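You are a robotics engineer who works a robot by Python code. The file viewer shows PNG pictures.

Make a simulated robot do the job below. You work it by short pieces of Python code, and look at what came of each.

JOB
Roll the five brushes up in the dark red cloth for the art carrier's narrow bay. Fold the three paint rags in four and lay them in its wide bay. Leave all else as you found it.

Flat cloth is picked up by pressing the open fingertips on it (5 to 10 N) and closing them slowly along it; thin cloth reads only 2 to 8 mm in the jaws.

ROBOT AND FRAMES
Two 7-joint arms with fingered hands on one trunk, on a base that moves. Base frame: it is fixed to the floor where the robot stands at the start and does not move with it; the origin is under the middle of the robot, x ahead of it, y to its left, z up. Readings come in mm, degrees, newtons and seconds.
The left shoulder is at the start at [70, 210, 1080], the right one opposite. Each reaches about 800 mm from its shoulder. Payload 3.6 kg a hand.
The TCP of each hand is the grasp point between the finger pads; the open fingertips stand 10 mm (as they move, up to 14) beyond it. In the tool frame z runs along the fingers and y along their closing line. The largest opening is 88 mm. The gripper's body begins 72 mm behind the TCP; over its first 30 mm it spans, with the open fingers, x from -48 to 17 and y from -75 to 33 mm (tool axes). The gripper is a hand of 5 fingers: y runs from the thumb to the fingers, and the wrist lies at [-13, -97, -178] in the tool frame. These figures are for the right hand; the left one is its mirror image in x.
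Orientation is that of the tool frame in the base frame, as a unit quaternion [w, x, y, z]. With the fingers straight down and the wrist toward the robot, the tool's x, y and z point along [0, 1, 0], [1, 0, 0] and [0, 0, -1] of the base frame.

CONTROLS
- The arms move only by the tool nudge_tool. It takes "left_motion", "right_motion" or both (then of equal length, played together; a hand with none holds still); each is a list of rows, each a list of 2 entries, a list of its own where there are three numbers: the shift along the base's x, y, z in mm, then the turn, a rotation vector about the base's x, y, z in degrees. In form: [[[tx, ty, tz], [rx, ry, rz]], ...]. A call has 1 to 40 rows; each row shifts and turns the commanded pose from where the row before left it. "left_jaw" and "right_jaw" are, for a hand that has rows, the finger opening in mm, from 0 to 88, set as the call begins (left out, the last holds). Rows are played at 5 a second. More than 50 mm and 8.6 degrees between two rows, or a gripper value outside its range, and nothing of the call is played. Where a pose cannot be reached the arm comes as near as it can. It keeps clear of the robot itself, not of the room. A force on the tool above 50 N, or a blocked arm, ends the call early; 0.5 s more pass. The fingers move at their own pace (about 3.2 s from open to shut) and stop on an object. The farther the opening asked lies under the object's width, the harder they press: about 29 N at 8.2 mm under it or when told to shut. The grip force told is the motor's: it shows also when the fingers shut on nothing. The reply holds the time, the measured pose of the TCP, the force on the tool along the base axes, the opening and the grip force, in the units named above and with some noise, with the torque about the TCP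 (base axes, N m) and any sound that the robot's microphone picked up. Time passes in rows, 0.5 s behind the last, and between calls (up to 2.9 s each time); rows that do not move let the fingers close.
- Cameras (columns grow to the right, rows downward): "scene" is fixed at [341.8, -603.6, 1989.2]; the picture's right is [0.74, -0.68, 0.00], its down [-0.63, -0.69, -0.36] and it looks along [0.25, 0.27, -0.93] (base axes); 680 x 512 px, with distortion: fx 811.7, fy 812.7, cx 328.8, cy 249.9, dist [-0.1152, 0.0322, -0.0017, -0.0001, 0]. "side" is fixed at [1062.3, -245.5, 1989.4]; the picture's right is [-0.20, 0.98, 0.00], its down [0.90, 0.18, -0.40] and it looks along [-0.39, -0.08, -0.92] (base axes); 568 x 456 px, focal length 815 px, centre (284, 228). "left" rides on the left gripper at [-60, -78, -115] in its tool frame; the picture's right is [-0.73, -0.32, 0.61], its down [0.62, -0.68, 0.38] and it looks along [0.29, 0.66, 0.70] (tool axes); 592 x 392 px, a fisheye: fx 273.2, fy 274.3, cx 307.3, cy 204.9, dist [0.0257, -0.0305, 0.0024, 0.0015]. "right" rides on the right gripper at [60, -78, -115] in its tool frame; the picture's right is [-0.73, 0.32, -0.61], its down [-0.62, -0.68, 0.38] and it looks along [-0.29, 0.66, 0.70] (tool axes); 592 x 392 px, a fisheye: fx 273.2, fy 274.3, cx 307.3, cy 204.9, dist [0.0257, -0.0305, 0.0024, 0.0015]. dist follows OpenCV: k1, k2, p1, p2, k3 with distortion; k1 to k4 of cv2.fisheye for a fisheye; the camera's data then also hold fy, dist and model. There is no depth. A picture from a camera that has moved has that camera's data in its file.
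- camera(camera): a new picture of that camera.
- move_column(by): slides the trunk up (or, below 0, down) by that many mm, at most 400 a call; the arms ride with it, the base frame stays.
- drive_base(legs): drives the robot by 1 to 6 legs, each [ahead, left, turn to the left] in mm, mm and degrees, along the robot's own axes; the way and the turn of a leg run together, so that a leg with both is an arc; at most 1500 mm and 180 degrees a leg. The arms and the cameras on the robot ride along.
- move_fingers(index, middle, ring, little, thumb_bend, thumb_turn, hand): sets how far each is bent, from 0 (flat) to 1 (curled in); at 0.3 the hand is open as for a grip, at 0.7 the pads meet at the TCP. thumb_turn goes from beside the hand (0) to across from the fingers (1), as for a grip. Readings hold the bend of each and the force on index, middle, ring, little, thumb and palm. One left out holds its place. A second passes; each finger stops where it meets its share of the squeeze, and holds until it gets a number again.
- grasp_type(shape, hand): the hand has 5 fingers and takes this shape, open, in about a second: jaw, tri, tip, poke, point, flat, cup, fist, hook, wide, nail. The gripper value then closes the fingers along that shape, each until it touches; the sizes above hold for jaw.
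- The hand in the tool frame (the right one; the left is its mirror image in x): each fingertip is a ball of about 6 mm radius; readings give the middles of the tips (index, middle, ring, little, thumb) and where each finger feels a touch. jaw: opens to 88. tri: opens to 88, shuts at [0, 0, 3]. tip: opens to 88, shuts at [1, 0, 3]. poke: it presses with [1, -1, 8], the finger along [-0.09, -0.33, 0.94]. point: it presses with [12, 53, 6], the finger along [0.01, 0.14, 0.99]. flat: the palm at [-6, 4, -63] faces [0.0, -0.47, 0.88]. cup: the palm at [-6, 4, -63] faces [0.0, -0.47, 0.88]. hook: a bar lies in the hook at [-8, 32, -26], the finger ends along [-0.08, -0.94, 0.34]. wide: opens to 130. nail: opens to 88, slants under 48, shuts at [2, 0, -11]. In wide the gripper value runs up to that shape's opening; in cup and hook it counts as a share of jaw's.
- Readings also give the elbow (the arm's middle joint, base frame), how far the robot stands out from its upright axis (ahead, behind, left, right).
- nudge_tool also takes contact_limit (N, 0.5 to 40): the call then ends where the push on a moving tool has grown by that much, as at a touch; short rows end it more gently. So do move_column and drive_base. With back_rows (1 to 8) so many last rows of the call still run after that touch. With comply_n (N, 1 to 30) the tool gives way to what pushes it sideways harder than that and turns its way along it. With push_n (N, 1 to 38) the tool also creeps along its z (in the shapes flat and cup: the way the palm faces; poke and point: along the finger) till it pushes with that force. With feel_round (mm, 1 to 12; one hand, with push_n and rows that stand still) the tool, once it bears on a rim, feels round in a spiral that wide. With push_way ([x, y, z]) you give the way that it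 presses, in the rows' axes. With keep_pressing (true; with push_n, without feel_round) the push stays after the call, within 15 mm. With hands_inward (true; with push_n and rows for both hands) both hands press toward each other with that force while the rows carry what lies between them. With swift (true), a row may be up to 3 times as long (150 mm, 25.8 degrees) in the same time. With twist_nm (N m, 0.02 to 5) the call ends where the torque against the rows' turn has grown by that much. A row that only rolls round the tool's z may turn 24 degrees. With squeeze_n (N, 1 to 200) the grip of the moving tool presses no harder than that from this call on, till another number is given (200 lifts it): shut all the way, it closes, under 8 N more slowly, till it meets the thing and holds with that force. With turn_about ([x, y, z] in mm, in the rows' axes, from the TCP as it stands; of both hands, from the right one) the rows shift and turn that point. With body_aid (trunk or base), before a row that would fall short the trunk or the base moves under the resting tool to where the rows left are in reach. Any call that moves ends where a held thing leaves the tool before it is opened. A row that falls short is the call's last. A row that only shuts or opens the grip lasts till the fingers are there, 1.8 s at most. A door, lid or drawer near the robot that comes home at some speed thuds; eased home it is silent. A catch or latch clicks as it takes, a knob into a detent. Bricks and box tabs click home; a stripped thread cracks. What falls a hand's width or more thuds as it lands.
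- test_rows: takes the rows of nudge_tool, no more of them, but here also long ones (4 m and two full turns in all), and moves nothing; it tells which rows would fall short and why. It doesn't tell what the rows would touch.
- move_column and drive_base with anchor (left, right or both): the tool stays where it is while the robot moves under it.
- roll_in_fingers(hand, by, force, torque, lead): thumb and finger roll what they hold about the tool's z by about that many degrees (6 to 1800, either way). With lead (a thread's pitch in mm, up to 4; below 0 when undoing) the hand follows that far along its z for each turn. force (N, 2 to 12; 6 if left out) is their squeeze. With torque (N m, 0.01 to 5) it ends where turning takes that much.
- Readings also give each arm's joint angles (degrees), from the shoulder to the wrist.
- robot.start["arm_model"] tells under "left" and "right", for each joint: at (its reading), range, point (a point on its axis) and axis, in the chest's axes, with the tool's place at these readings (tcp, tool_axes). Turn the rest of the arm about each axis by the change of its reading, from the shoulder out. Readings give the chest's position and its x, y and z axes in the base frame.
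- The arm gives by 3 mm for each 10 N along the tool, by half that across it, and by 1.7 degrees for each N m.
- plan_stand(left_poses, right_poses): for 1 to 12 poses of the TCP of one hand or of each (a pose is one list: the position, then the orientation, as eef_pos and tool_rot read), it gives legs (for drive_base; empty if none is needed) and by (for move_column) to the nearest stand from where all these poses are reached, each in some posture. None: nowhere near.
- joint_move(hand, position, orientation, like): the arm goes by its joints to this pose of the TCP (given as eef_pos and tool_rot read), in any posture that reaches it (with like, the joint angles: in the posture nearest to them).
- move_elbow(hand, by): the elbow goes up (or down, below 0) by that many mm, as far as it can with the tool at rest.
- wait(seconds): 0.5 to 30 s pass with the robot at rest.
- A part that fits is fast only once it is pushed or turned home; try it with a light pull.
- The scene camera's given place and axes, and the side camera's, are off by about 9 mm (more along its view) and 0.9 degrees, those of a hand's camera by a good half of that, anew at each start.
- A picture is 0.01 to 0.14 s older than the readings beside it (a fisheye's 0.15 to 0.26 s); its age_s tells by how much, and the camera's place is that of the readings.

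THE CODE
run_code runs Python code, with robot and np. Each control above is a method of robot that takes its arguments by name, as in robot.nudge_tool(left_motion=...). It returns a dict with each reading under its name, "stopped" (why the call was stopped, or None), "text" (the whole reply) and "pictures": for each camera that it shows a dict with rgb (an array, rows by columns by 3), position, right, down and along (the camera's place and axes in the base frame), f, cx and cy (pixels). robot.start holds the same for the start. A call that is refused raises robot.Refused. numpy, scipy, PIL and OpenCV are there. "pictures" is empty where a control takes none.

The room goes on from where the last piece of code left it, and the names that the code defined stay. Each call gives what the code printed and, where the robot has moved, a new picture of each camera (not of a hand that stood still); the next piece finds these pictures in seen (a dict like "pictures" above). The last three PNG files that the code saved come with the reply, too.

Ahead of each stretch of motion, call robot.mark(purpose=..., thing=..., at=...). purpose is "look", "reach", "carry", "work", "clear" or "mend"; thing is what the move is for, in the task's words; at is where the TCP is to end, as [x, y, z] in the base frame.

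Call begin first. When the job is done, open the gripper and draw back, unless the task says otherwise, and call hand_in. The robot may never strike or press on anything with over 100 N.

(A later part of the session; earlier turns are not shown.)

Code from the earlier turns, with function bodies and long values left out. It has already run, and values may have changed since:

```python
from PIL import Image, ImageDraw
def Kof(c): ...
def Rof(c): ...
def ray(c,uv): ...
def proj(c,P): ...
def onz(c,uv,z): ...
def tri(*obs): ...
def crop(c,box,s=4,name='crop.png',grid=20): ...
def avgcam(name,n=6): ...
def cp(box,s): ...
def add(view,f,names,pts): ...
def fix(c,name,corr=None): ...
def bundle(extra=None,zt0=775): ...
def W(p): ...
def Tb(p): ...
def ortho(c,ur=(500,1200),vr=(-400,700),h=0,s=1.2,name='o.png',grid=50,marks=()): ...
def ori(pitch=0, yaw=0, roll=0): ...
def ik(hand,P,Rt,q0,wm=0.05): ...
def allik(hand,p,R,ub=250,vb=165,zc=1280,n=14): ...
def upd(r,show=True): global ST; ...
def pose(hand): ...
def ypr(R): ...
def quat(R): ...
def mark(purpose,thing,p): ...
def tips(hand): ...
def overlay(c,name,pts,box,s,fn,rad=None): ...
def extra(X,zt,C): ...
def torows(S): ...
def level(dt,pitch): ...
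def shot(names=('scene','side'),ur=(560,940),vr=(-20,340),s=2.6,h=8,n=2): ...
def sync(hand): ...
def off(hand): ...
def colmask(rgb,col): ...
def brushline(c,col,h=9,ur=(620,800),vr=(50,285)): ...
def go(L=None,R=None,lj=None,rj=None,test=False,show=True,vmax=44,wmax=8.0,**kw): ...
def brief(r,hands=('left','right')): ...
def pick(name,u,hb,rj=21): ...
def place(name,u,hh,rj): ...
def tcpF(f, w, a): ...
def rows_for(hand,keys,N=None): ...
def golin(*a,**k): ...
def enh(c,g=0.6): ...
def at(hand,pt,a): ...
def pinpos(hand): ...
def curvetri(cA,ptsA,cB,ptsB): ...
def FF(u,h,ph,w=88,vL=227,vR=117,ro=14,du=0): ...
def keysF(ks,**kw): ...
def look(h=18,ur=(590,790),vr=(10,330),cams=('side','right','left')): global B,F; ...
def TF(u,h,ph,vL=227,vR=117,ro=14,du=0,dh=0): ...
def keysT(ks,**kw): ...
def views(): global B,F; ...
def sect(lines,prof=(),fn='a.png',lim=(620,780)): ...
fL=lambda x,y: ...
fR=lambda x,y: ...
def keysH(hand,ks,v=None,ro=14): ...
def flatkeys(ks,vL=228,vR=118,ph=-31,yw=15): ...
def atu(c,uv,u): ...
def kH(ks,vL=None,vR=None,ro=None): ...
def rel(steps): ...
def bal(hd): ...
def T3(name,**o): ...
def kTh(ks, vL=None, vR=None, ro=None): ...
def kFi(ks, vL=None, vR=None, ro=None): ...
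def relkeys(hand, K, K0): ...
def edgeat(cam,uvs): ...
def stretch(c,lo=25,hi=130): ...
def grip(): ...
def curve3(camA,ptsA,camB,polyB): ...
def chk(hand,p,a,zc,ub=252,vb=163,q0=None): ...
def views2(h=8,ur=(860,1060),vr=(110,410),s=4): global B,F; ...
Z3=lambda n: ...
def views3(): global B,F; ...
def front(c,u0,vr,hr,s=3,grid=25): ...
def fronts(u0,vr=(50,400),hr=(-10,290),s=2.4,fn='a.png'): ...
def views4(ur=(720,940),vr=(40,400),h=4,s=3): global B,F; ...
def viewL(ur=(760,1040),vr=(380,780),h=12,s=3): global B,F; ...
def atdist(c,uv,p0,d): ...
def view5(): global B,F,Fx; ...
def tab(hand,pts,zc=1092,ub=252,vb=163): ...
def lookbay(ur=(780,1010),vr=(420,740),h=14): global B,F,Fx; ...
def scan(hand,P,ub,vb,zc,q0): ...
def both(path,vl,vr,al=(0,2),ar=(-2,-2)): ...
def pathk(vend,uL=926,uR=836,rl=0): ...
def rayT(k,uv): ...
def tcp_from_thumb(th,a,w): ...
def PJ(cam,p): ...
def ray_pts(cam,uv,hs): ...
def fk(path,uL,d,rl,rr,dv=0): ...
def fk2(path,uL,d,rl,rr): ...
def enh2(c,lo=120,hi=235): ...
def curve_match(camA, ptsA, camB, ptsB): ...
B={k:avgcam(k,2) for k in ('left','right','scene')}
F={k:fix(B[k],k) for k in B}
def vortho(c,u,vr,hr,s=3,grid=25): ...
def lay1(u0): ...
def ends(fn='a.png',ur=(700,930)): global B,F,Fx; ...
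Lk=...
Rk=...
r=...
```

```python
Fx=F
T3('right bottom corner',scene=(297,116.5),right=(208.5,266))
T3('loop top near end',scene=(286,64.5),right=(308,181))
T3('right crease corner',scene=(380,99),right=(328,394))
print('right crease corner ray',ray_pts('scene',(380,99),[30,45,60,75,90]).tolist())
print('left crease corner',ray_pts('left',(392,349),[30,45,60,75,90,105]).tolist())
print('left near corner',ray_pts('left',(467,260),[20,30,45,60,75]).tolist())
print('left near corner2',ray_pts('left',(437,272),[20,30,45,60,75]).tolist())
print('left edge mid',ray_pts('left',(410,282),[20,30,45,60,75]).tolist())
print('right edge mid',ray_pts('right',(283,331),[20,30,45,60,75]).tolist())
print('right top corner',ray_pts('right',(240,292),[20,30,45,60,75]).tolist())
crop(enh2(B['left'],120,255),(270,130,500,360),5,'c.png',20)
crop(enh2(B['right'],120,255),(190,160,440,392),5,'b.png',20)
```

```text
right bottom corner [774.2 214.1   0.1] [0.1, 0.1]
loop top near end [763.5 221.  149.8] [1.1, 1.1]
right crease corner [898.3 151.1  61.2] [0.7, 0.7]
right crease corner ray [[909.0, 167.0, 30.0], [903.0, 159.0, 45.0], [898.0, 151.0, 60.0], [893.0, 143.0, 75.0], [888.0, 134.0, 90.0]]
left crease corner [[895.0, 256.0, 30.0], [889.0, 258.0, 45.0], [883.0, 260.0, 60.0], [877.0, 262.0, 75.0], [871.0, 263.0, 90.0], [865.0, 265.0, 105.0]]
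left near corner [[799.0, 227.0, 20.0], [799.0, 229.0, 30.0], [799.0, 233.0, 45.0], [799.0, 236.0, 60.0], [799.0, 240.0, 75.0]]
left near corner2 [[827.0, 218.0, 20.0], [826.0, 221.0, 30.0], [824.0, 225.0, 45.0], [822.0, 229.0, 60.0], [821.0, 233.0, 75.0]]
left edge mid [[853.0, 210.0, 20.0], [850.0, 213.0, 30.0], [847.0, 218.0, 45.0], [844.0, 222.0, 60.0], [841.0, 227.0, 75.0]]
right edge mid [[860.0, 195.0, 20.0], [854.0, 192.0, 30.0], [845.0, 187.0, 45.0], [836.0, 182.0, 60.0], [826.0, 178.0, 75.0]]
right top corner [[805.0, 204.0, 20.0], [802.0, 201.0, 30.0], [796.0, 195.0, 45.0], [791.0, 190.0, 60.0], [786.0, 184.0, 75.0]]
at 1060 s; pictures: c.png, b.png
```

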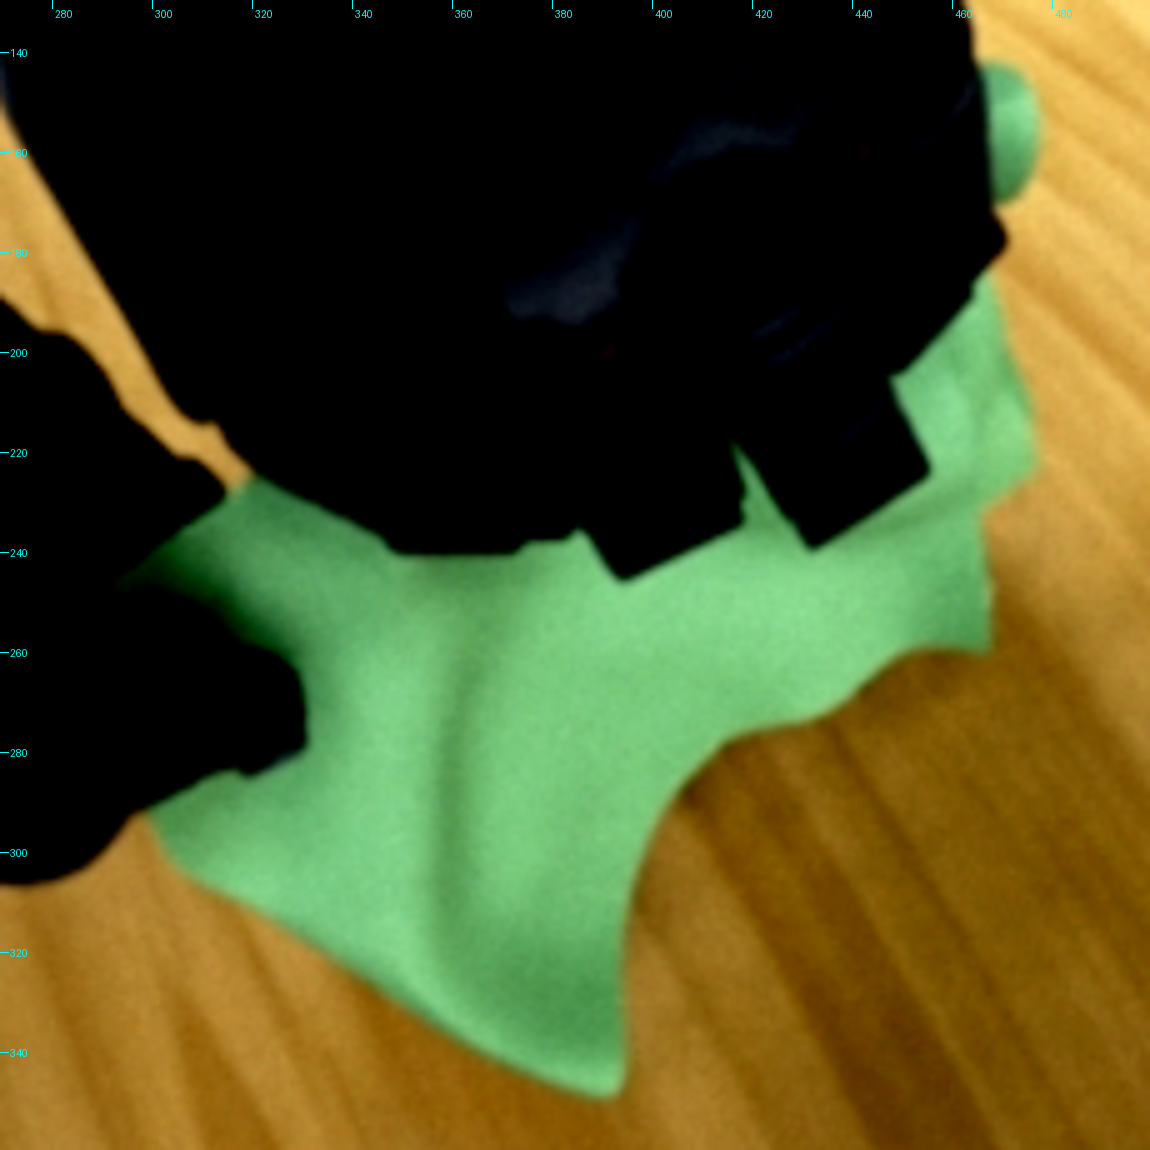

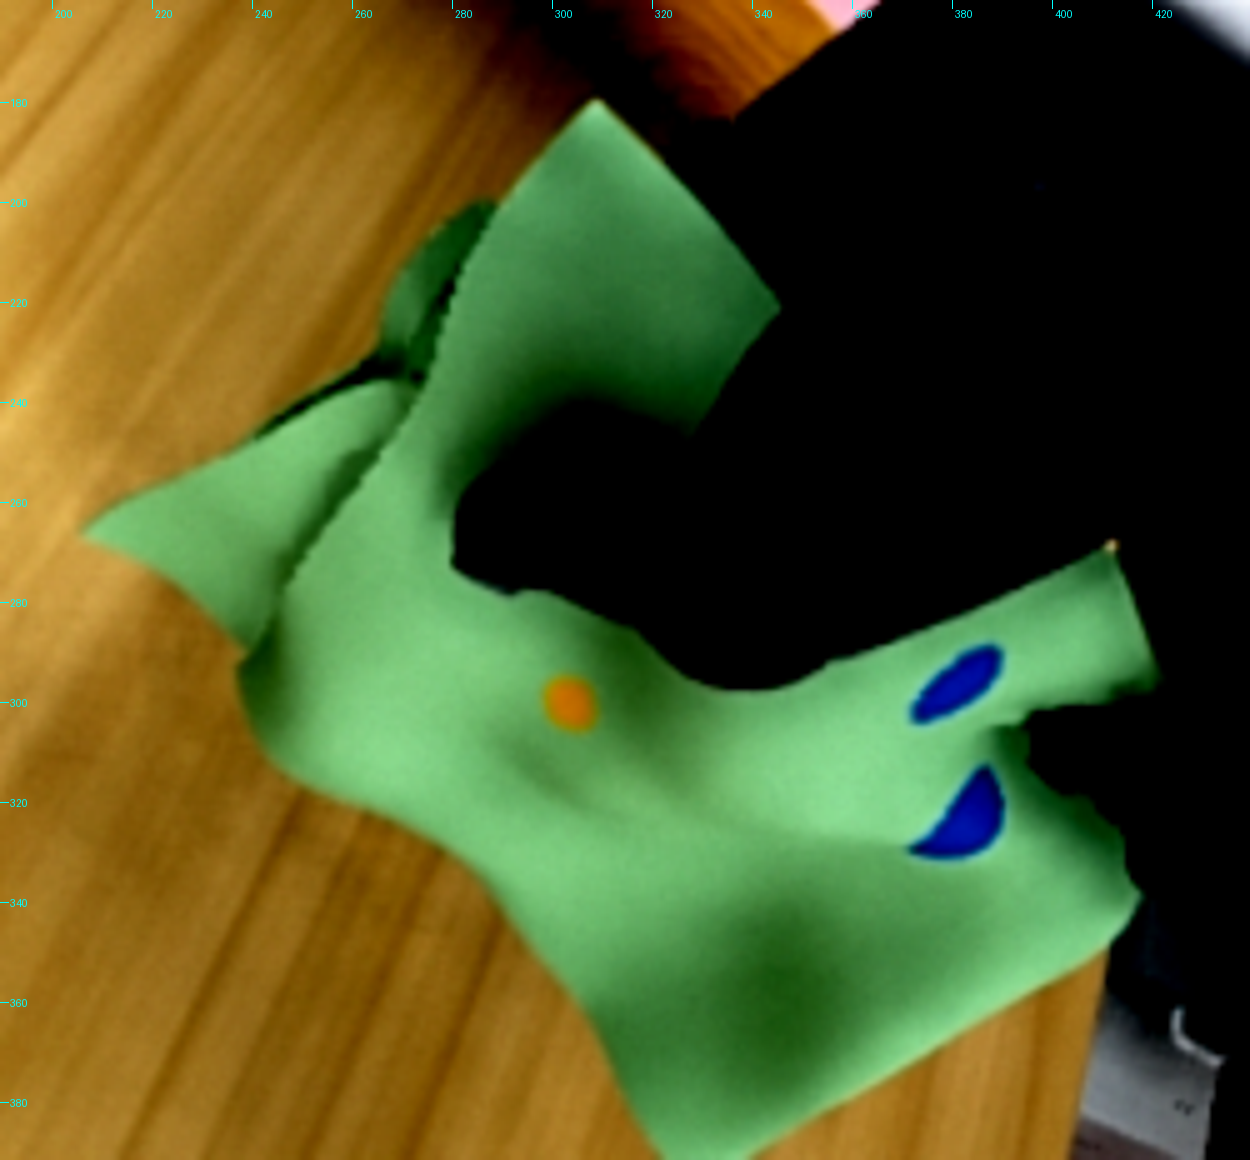

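```python
def bayL(path,dv,u=930): return [(n,(u,v-dv,h),(-t,-90,2)) for n,v,h,t in path]
def bayR(path,dv,u=855): return [(n,(u,v-dv,h),(t,90,-2)) for n,v,h,t in path]
for dv,th in ((206,35),(206,25),(240,35)):
    pl=[(3,415,125,0),(5,440,115,th*.2),(7,465,104,th*.5),(9,490,95,th*.8),(11,514,87,th),(14,538,64,th),(16,555,66,th),(19,560,120,th*.6)]
    pr=[(3,415,95,0),(5,437,86,th*.2),(7,459,78,th*.5),(9,480,70,th*.8),(11,497,62,th),(14,535,70,th*.8),(16,555,78,th*.6),(19,555,120,th*.3)]
    print(dv,th); r=go(L=bayL(pl,dv),R=bayR(pr,dv),test=True)
```

```text
206 35
19 left hand would fall short: row 10, 11, 12, 13 (row 10: joint 6 at its end (1 is at the shoulder); short by 9.0 mm and 3.0 degrees; another posture of the arm reaches the last pose; with body_aid the robot looks for a place from which the rows are in reach)
right hand would fall short: row 11, 12 (row 11: joint 2 at its end (1 is at the shoulder); short by 8.0 mm and 2.0 degrees; no clear posture reaches the last pose from here; it does with the base 71.0 mm ahead and 71.0 to the left; with body_aid the robot looks for a place from which the rows are in reach)
left fingertips at the last pose, as now bent (base frame): [[987.0, 57.0, 914.0], [1002.0, 54.0, 914.0], [1017.0, 56.0, 917.0], [1029.0, 55.0, 927.0], [994.0, 68.0, 912.0]]
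right fingertips at the last pose, as now bent (base frame): [[916.0, 84.0, 911.0], [929.0, 78.0, 912.0], [941.0, 73.0, 916.0], [954.0, 71.0, 927.0], [915.0, 69.0, 916.0]]
206 25
19 left hand would fall short: row 12, 13, 15 (row 12: joint 6 at its end (1 is at the shoulder); short by 8.0 mm and 0.0 degrees; another posture of the arm reaches the last pose; with body_aid the robot looks for a place from which the rows are in reach)
left fingertips at the last pose, as now bent (base frame): [[987.0, 58.0, 913.0], [1002.0, 54.0, 914.0], [1017.0, 56.0, 917.0], [1028.0, 54.0, 927.0], [995.0, 68.0, 912.0]]
right fingertips at the last pose, as now bent (base frame): [[916.0, 84.0, 911.0], [929.0, 78.0, 912.0], [941.0, 73.0, 916.0], [954.0, 70.0, 927.0], [915.0, 69.0, 915.0]]
240 35
19 left hand would fall short: row 10, 11, 12, 13, 15 (row 10: the arm is stretched; short by 5.0 mm and 2.0 degrees; another posture of the arm reaches the last pose; with body_aid the robot looks for a place from which the rows are in reach)
left fingertips at the last pose, as now bent (base frame): [[977.0, 25.0, 914.0], [992.0, 22.0, 914.0], [1007.0, 24.0, 917.0], [1019.0, 23.0, 927.0], [984.0, 35.0, 912.0]]
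right fingertips at the last pose, as now bent (base frame): [[905.0, 51.0, 911.0], [919.0, 45.0, 912.0], [931.0, 40.0, 916.0], [944.0, 38.0, 927.0], [905.0, 37.0, 916.0]]
at 1060 s; pictures: scene, side
```

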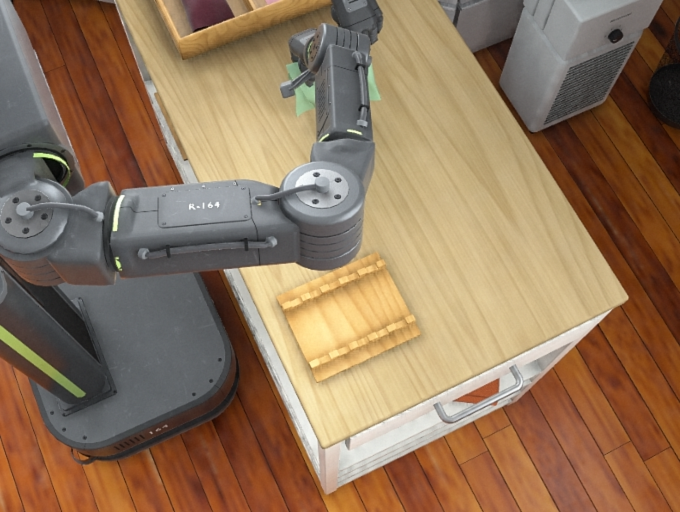

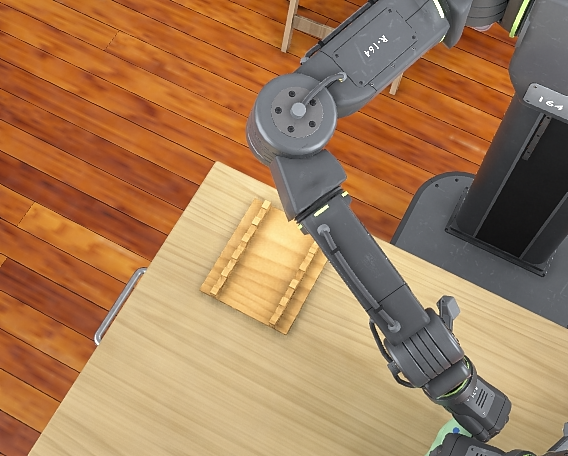

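```python
def bayL(path,dv,u=928,ro=2): return [(n,(u,v-dv,h),(-t,-90,ro)) for n,v,h,t in path]
def bayR(path,dv,u=853,ro=-2): return [(n,(u,v-dv,h),(t,90,ro)) for n,v,h,t in path]
import io,contextlib
for dv,tl,ro,tr in ((206,20,2,30),(206,20,6,30),(206,20,-3,28),(206,15,2,28),(220,20,2,32),(220,24,6,33),(220,24,-4,30)):
    pl=[(3,415,125,0),(5,440,115,tl*.2),(7,465,104,tl*.5),(9,490,95,tl*.8),(11,514,87,tl),(14,538,64,tl),(16,555,66,tl),(19,560,120,tl*.6)]
    pr=[(3,415,95,0),(5,437,86,tr*.2),(7,459,78,tr*.5),(9,480,70,tr*.8),(11,497,62,tr),(14,535,70,tr*.8),(16,555,78,tr*.6),(19,555,120,tr*.3)]
    with contextlib.redirect_stdout(io.StringIO()):
        r=go(L=bayL(pl,dv,ro=ro),R=bayR(pr,dv),test=True)
    print(dv,tl,ro,tr,[l[:150] for l in r['text'].split('\n') if 'fingertips' not in l])
```

```text
206 20 2 30 ['left hand would fall short: row 14 (row 14: joint 6 at its end (1 is at the shoulder); short by 7.0 mm and 0.0 degrees; another posture of the arm rea', 'right hand would fall short: row 13 (row 13: joint 2 at its end (1 is at the shoulder); short by 15.0 mm and 2.0 degrees; no clear posture reaches the']
206 20 6 30 ['right hand would fall short: row 13 (row 13: joint 2 at its end (1 is at the shoulder); short by 15.0 mm and 2.0 degrees; no clear posture reaches the']
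206 20 -3 28 ['left hand would fall short: row 10, 11, 13, 15 (row 10: joint 6 at its end (1 is at the shoulder); short by 10.0 mm and 2.0 degrees; another posture o', 'right hand would fall short: row 14 (row 14: joint 2 at its end (1 is at the shoulder); short by 8.0 mm and 1.0 degrees; no clear posture reaches the ']
206 15 2 28 ['right hand would fall short: row 14 (row 14: joint 2 at its end (1 is at the shoulder); short by 8.0 mm and 1.0 degrees; no clear posture reaches the ']
220 20 2 32 ['left hand would fall short: row 15 (row 15: joint 6 at its end (1 is at the shoulder); short by 9.0 mm and 0.0 degrees; another posture of the arm rea']
220 24 6 33 ['right hand would fall short: row 14 (row 14: joint 2 at its end (1 is at the shoulder); short by 8.0 mm and 1.0 degrees; no clear posture reaches the ']
220 24 -4 30 ['left hand would fall short: row 9, 10, 11, 13, 16 (row 9: joint 5, 6 at its end (1 is at the shoulder); short by 14.0 mm and 3.0 degrees; the last pos']
at 1060 s; pictures: scene, side
```

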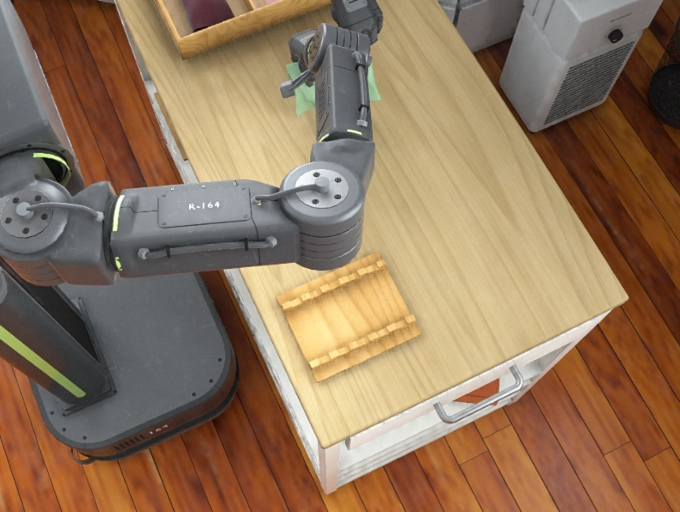

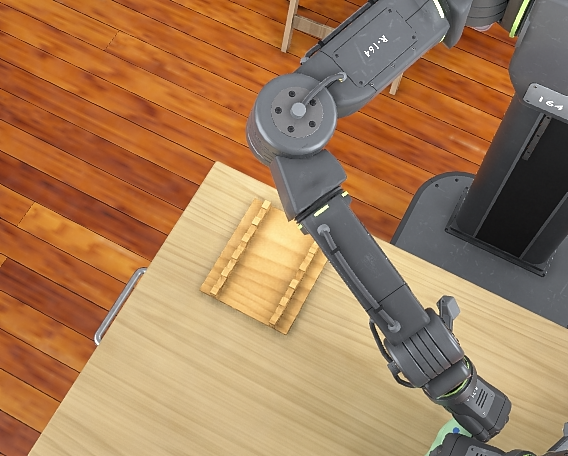

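```python
mark('carry','green paint rag',(928,431,123))
Lk=[(2.5,(895,209.5,140),(0,-90,4)),(5.5,(928,209.5,123),(0,-90,6))]
Rk=[(2.5,(819.5,208.5,110),(0,90,-2)),(5.5,(852,208.5,94),(0,90,-2))]
r=go(L=Lk,R=Rk,test=True)
if 'every row' in r['text']:
    r=go(L=Lk,R=Rk,lj=0,rj=0)
    views3()
```

```text
6 every row is in reach
left fingertips at the last pose, as now bent (base frame): [[943.0, -79.0, 915.0], [958.0, -82.0, 916.0], [972.0, -82.0, 922.0], [982.0, -86.0, 933.0], [950.0, -69.0, 917.0]]
right fingertips at the last pose, as now bent (base frame): [[871.0, -49.0, 886.0], [885.0, -55.0, 886.0], [897.0, -61.0, 890.0], [909.0, -64.0, 901.0], [871.0, -64.0, 888.0]]
t 1062.2 stopped None
 L p [929.  209.6 123.1] pyr [  0.2 -89.9   6.2] F [-0.8 -0.2  0.7] w 0.0 g 28.9 ff [0.1, 0.0, 0.0, 0.0, 0.0, 0.0] q [80, 15, -88, 51, 113, -59, -67] touch None
 R p [851.2 207.7  93.5] pyr [ 0.1 90.1 -1.9] F [ 1.5  0.4 -0.2] w 0.0 g 29.1 ff [0.0, 0.1, 0.0, 0.0, 0.1, 0.1] q [82, 19, -101, 72, 115, -47, -51] touch None
at 1063 s; pictures: scene, right, left, side, c.png, a.png
```

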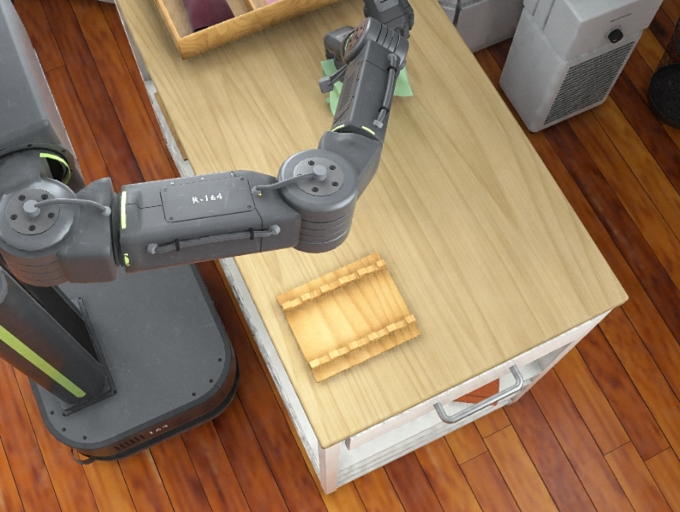

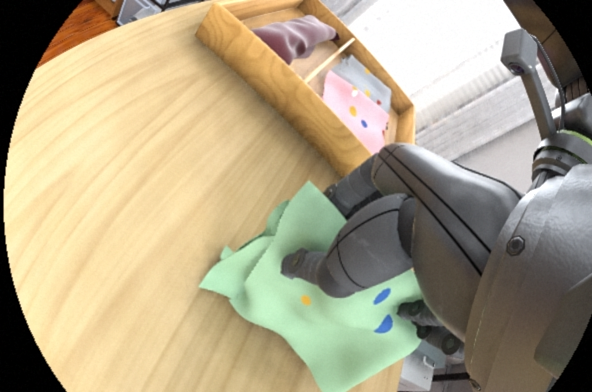

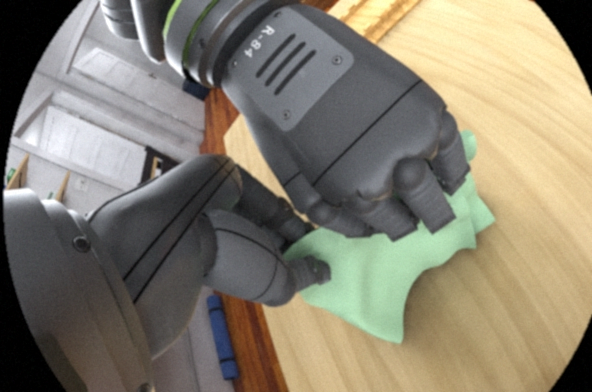

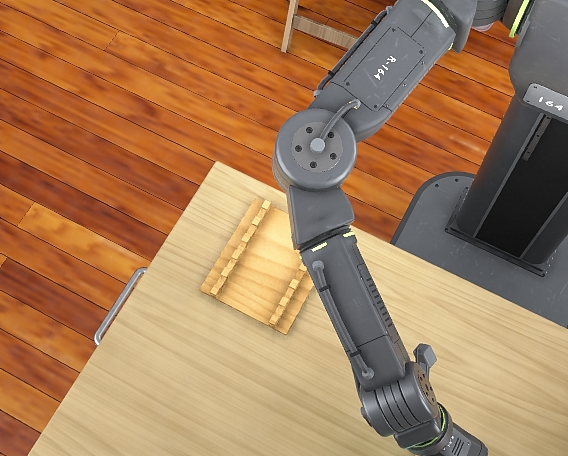

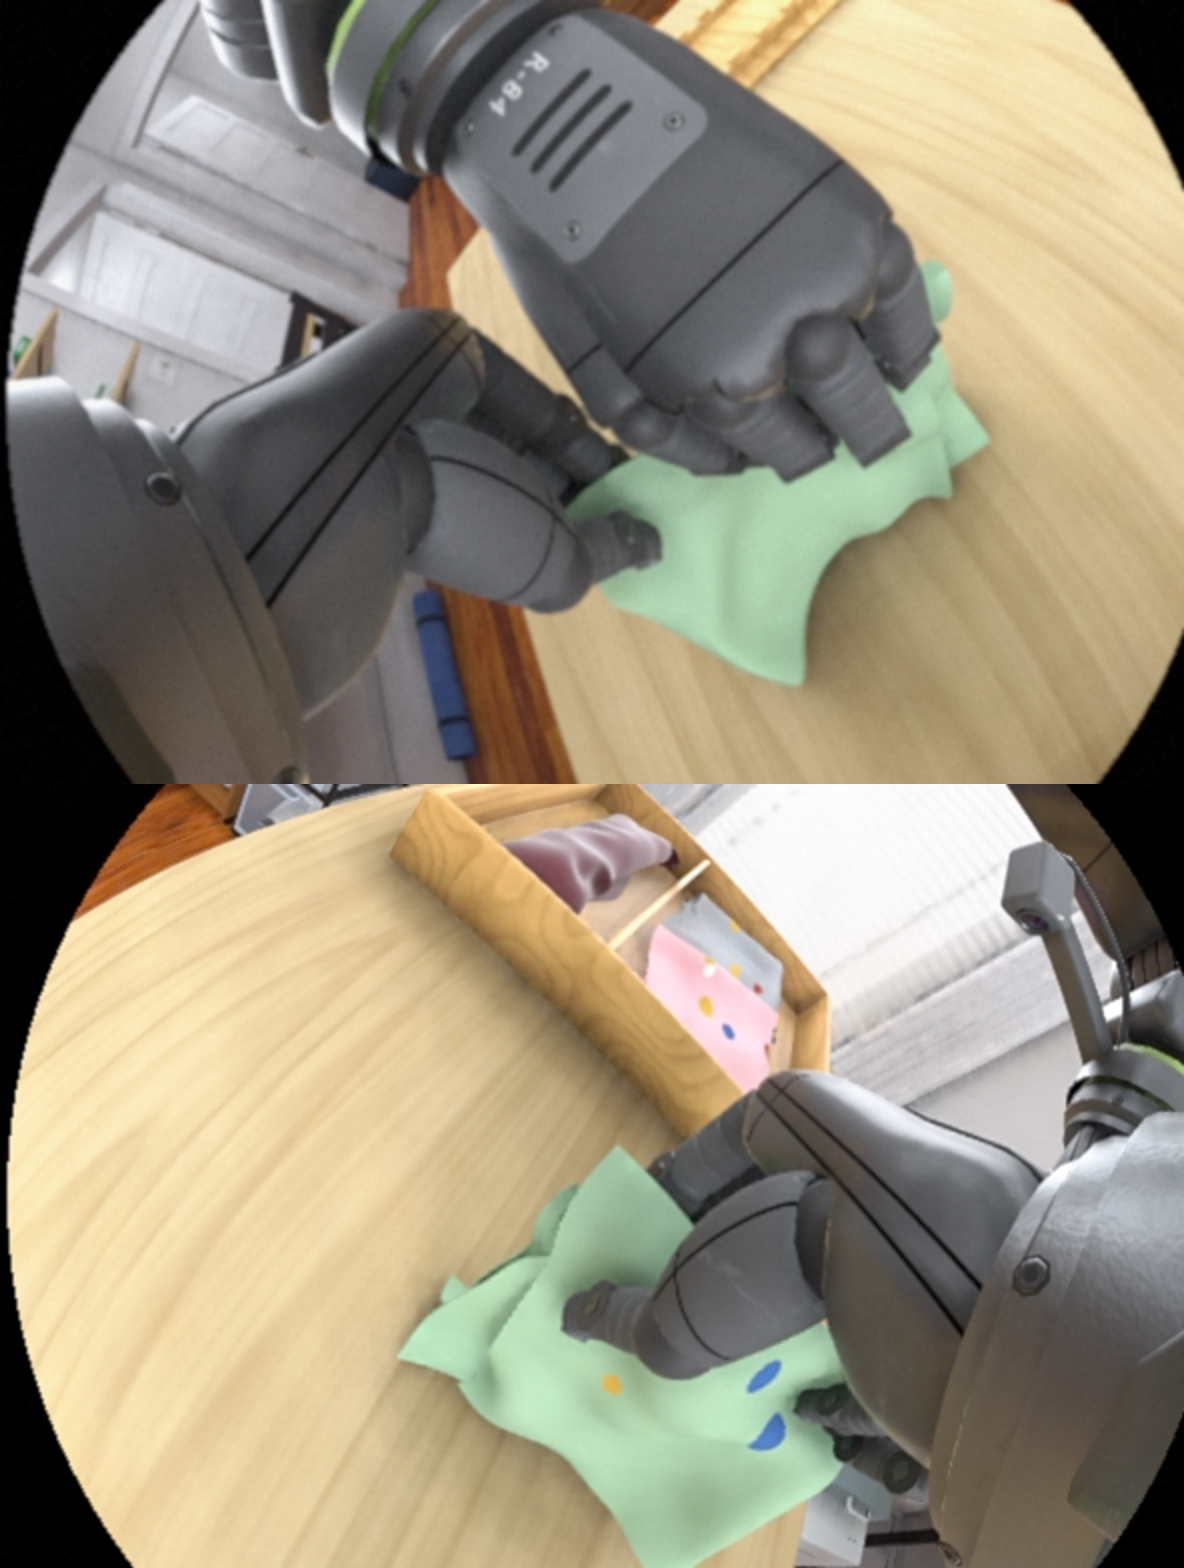

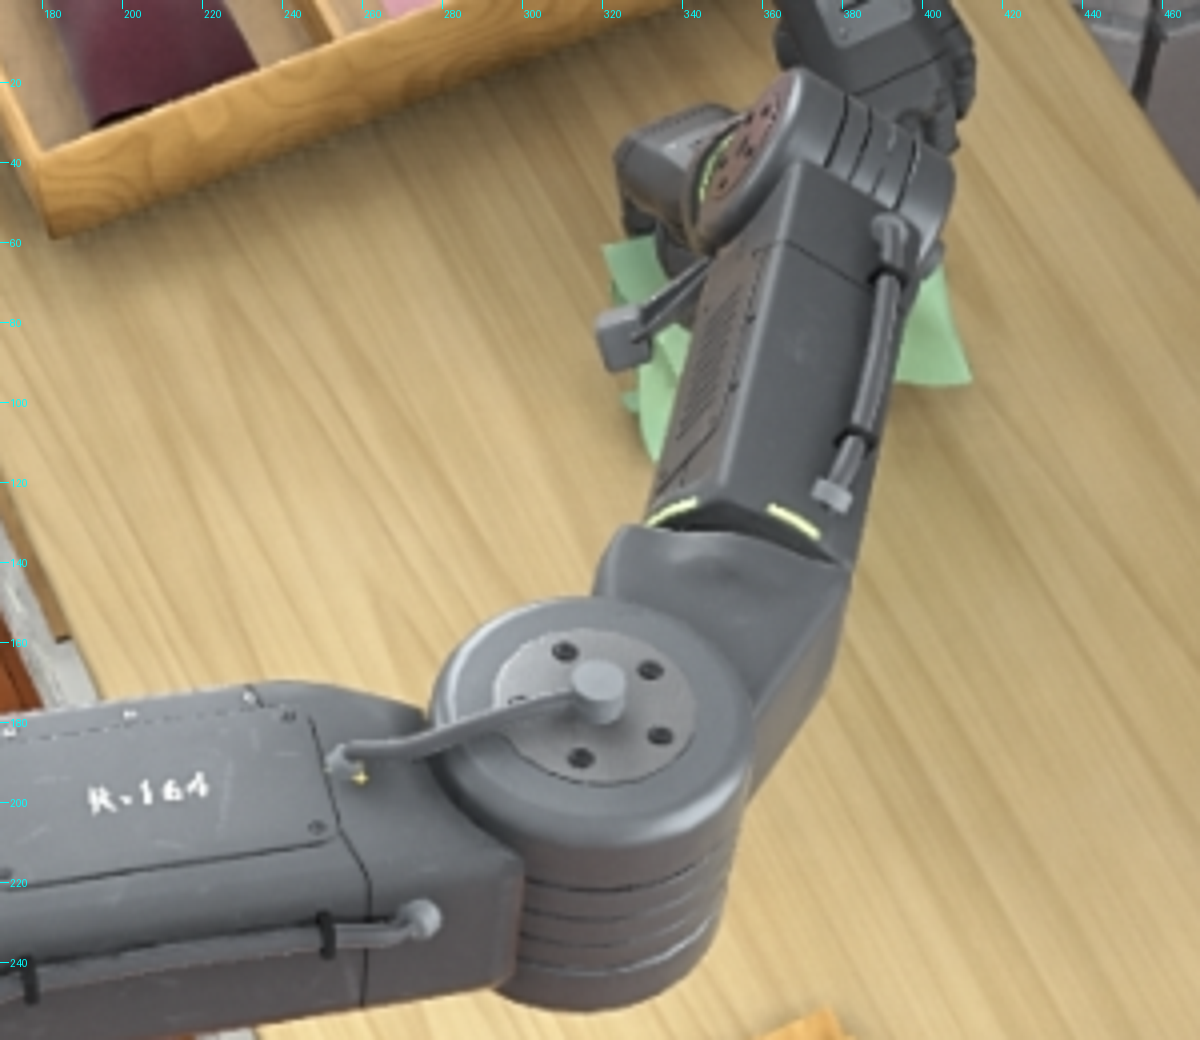

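```python
mark('carry','green paint rag',(928,431,123))
r=robot.drive_base(legs=[[0,222,0]]); upd(r); sync('left'); sync('right')
print([l for l in r['text'].split('\n') if 'base' in l.lower()][:3])
B={k:avgcam(k,3) for k in ('left','right','scene')}; F={k:fix(B[k],k) for k in B}; Fx=F
im=Image.new('RGB',(1184,1568))
for i,k in enumerate(('left','right')): im.paste(Image.fromarray(enh(B[k],.9)['rgb']).resize((1184,784),Image.BICUBIC),(0,784*i))
im.save('c.png')
```

```text
t 1064.8 stopped None
 L p [929.  432.9 123. ] pyr [  0.1 -89.9   6.2] F [ 0.  -0.7  0.8] w 0.0 g 28.7 ff [0.0, 0.0, 0.0, 0.0, 0.0, 0.1] q [80, 15, -88, 51, 113, -59, -66] touch None
 R p [851.5 430.7  93.6] pyr [ 0.2 90.  -1.9] F [ 1.6 -0.1 -0.2] w 0.0 g 29.4 ff [0.0, 0.0, 0.0, 0.0, 0.1, 0.1] q [82, 19, -101, 72, 114, -46, -51] touch None
[]
at 1065 s; pictures: scene, right, left, side, c.png
```

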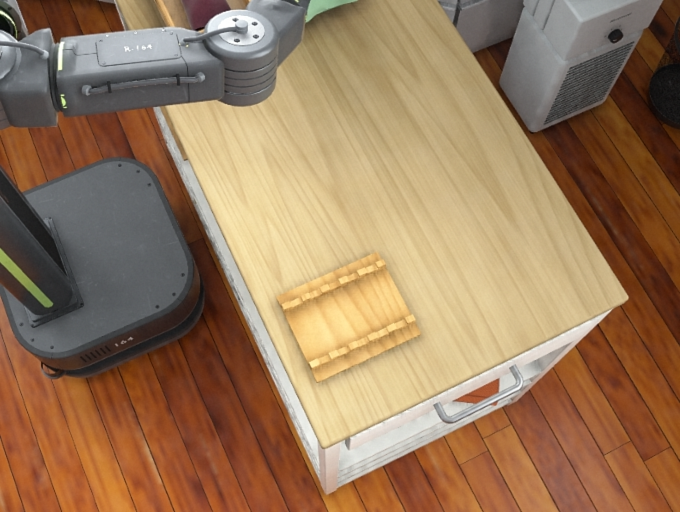

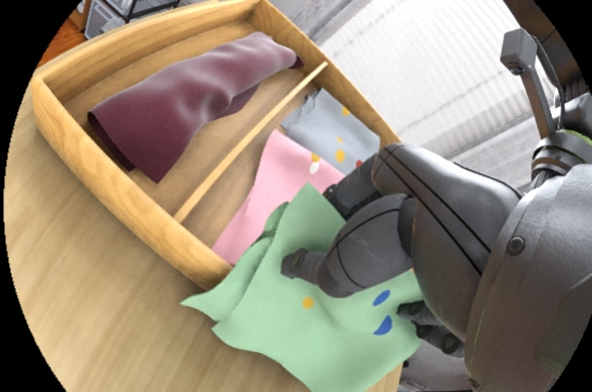

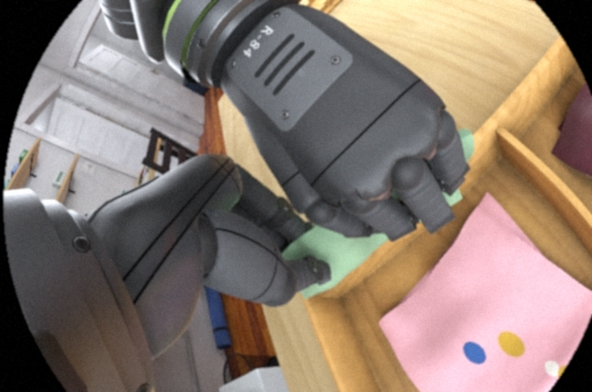

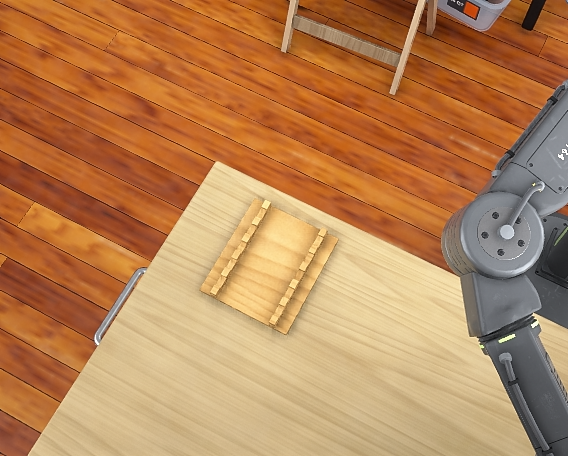

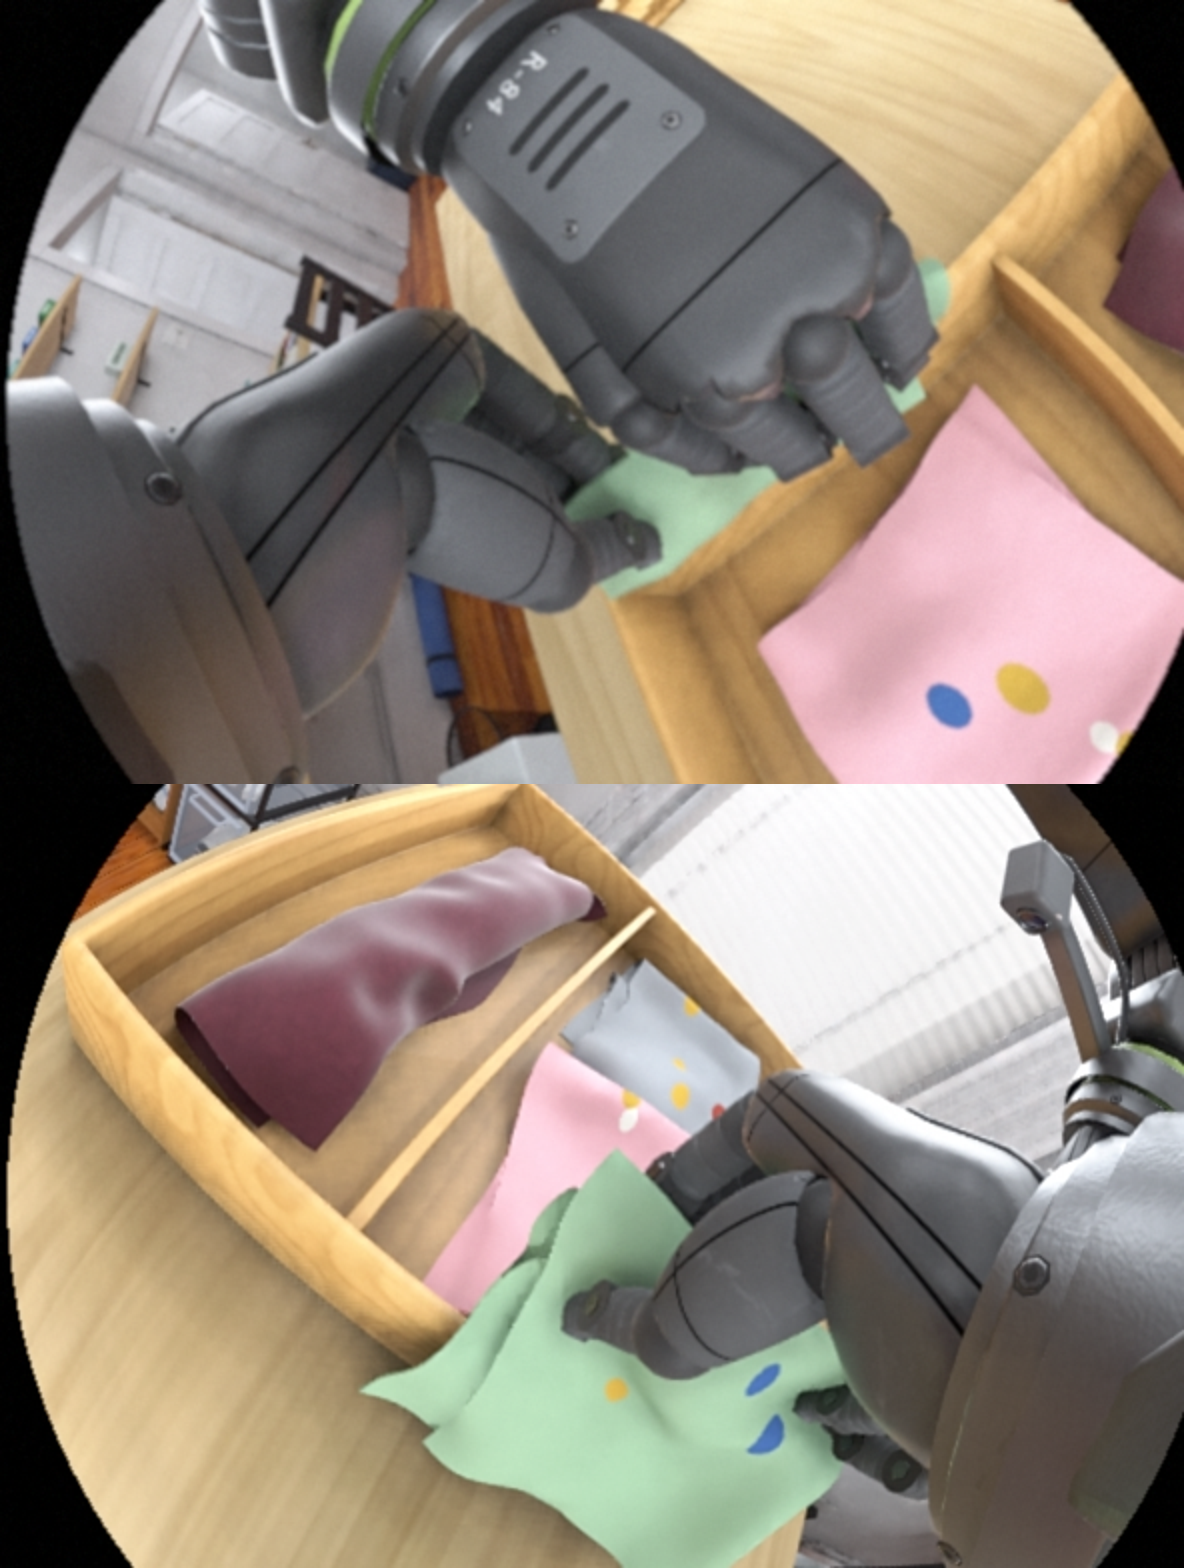

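```python
mark('carry','green paint rag',(928,514,88))
pl=[(2,451,114,4),(4.2,471,105,10),(6.6,493,96,16),(9,514,88,21)]
pr=[(2,446,87,6),(4.2,463,80,14),(6.6,481,73,22),(9,498,66,29)]
Lk=bayL(pl,0,928,6); Rk=bayR(pr,0,852,-2)
r=go(L=Lk,R=Rk,test=True)
def bayviews(ur=(770,1010),vr=(370,640),h=35):
    global B,F,Fx
    B={k:avgcam(k,3) for k in ('left','right')}; F={k:fix(B[k],k) for k in B}; Fx=F
    im=Image.new('RGB',(1184,1568))
    for i,k in enumerate(('left','right')): im.paste(Image.fromarray(enh(B[k],.9)['rgb']).resize((1184,784),Image.BICUBIC),(0,784*i))
    im.save('c.png')
    a=[ortho(F[k],ur,vr,h,3,None,25) for k in ('left','right')]
    im=Image.new('RGB',(a[0].width,a[0].height*2)); im.paste(a[0],(0,0)); im.paste(a[1],(0,a[0].height)); im.save('a.png')
if 'every row' in r['text']:
    r=go(L=Lk,R=Rk,lj=0,rj=0)
    bayviews()
```

```text
9 every row is in reach
left fingertips at the last pose, as now bent (base frame): [[1032.0, 210.0, 882.0], [1046.0, 207.0, 883.0], [1061.0, 209.0, 886.0], [1072.0, 209.0, 897.0], [1039.0, 220.0, 880.0]]
right fingertips at the last pose, as now bent (base frame): [[957.0, 225.0, 856.0], [971.0, 220.0, 858.0], [983.0, 216.0, 862.0], [997.0, 218.0, 871.0], [957.0, 213.0, 865.0]]
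t 1068.4 stopped None
 L p [927.  513.8  88.3] pyr [-21.  -90.1   6.3] F [ 0.6 -2.2  1.9] w 0.0 g 28.9 ff [0.0, 0.1, 0.0, 0.0, 0.0, 0.0] q [66, 25, -70, 44, 128, -65, -94] touch None
 R p [851.3 497.   66.6] pyr [29.  90.1 -2.1] F [ 3.6 -1.  -2.7] w 0.0 g 28.7 ff [0.0, 0.1, 0.0, 0.0, 0.0, 0.1] q [83, -13, -109, 39, 103, -66, -41] touch None
at 1068 s; pictures: scene, right, left, side, c.png, a.png
```

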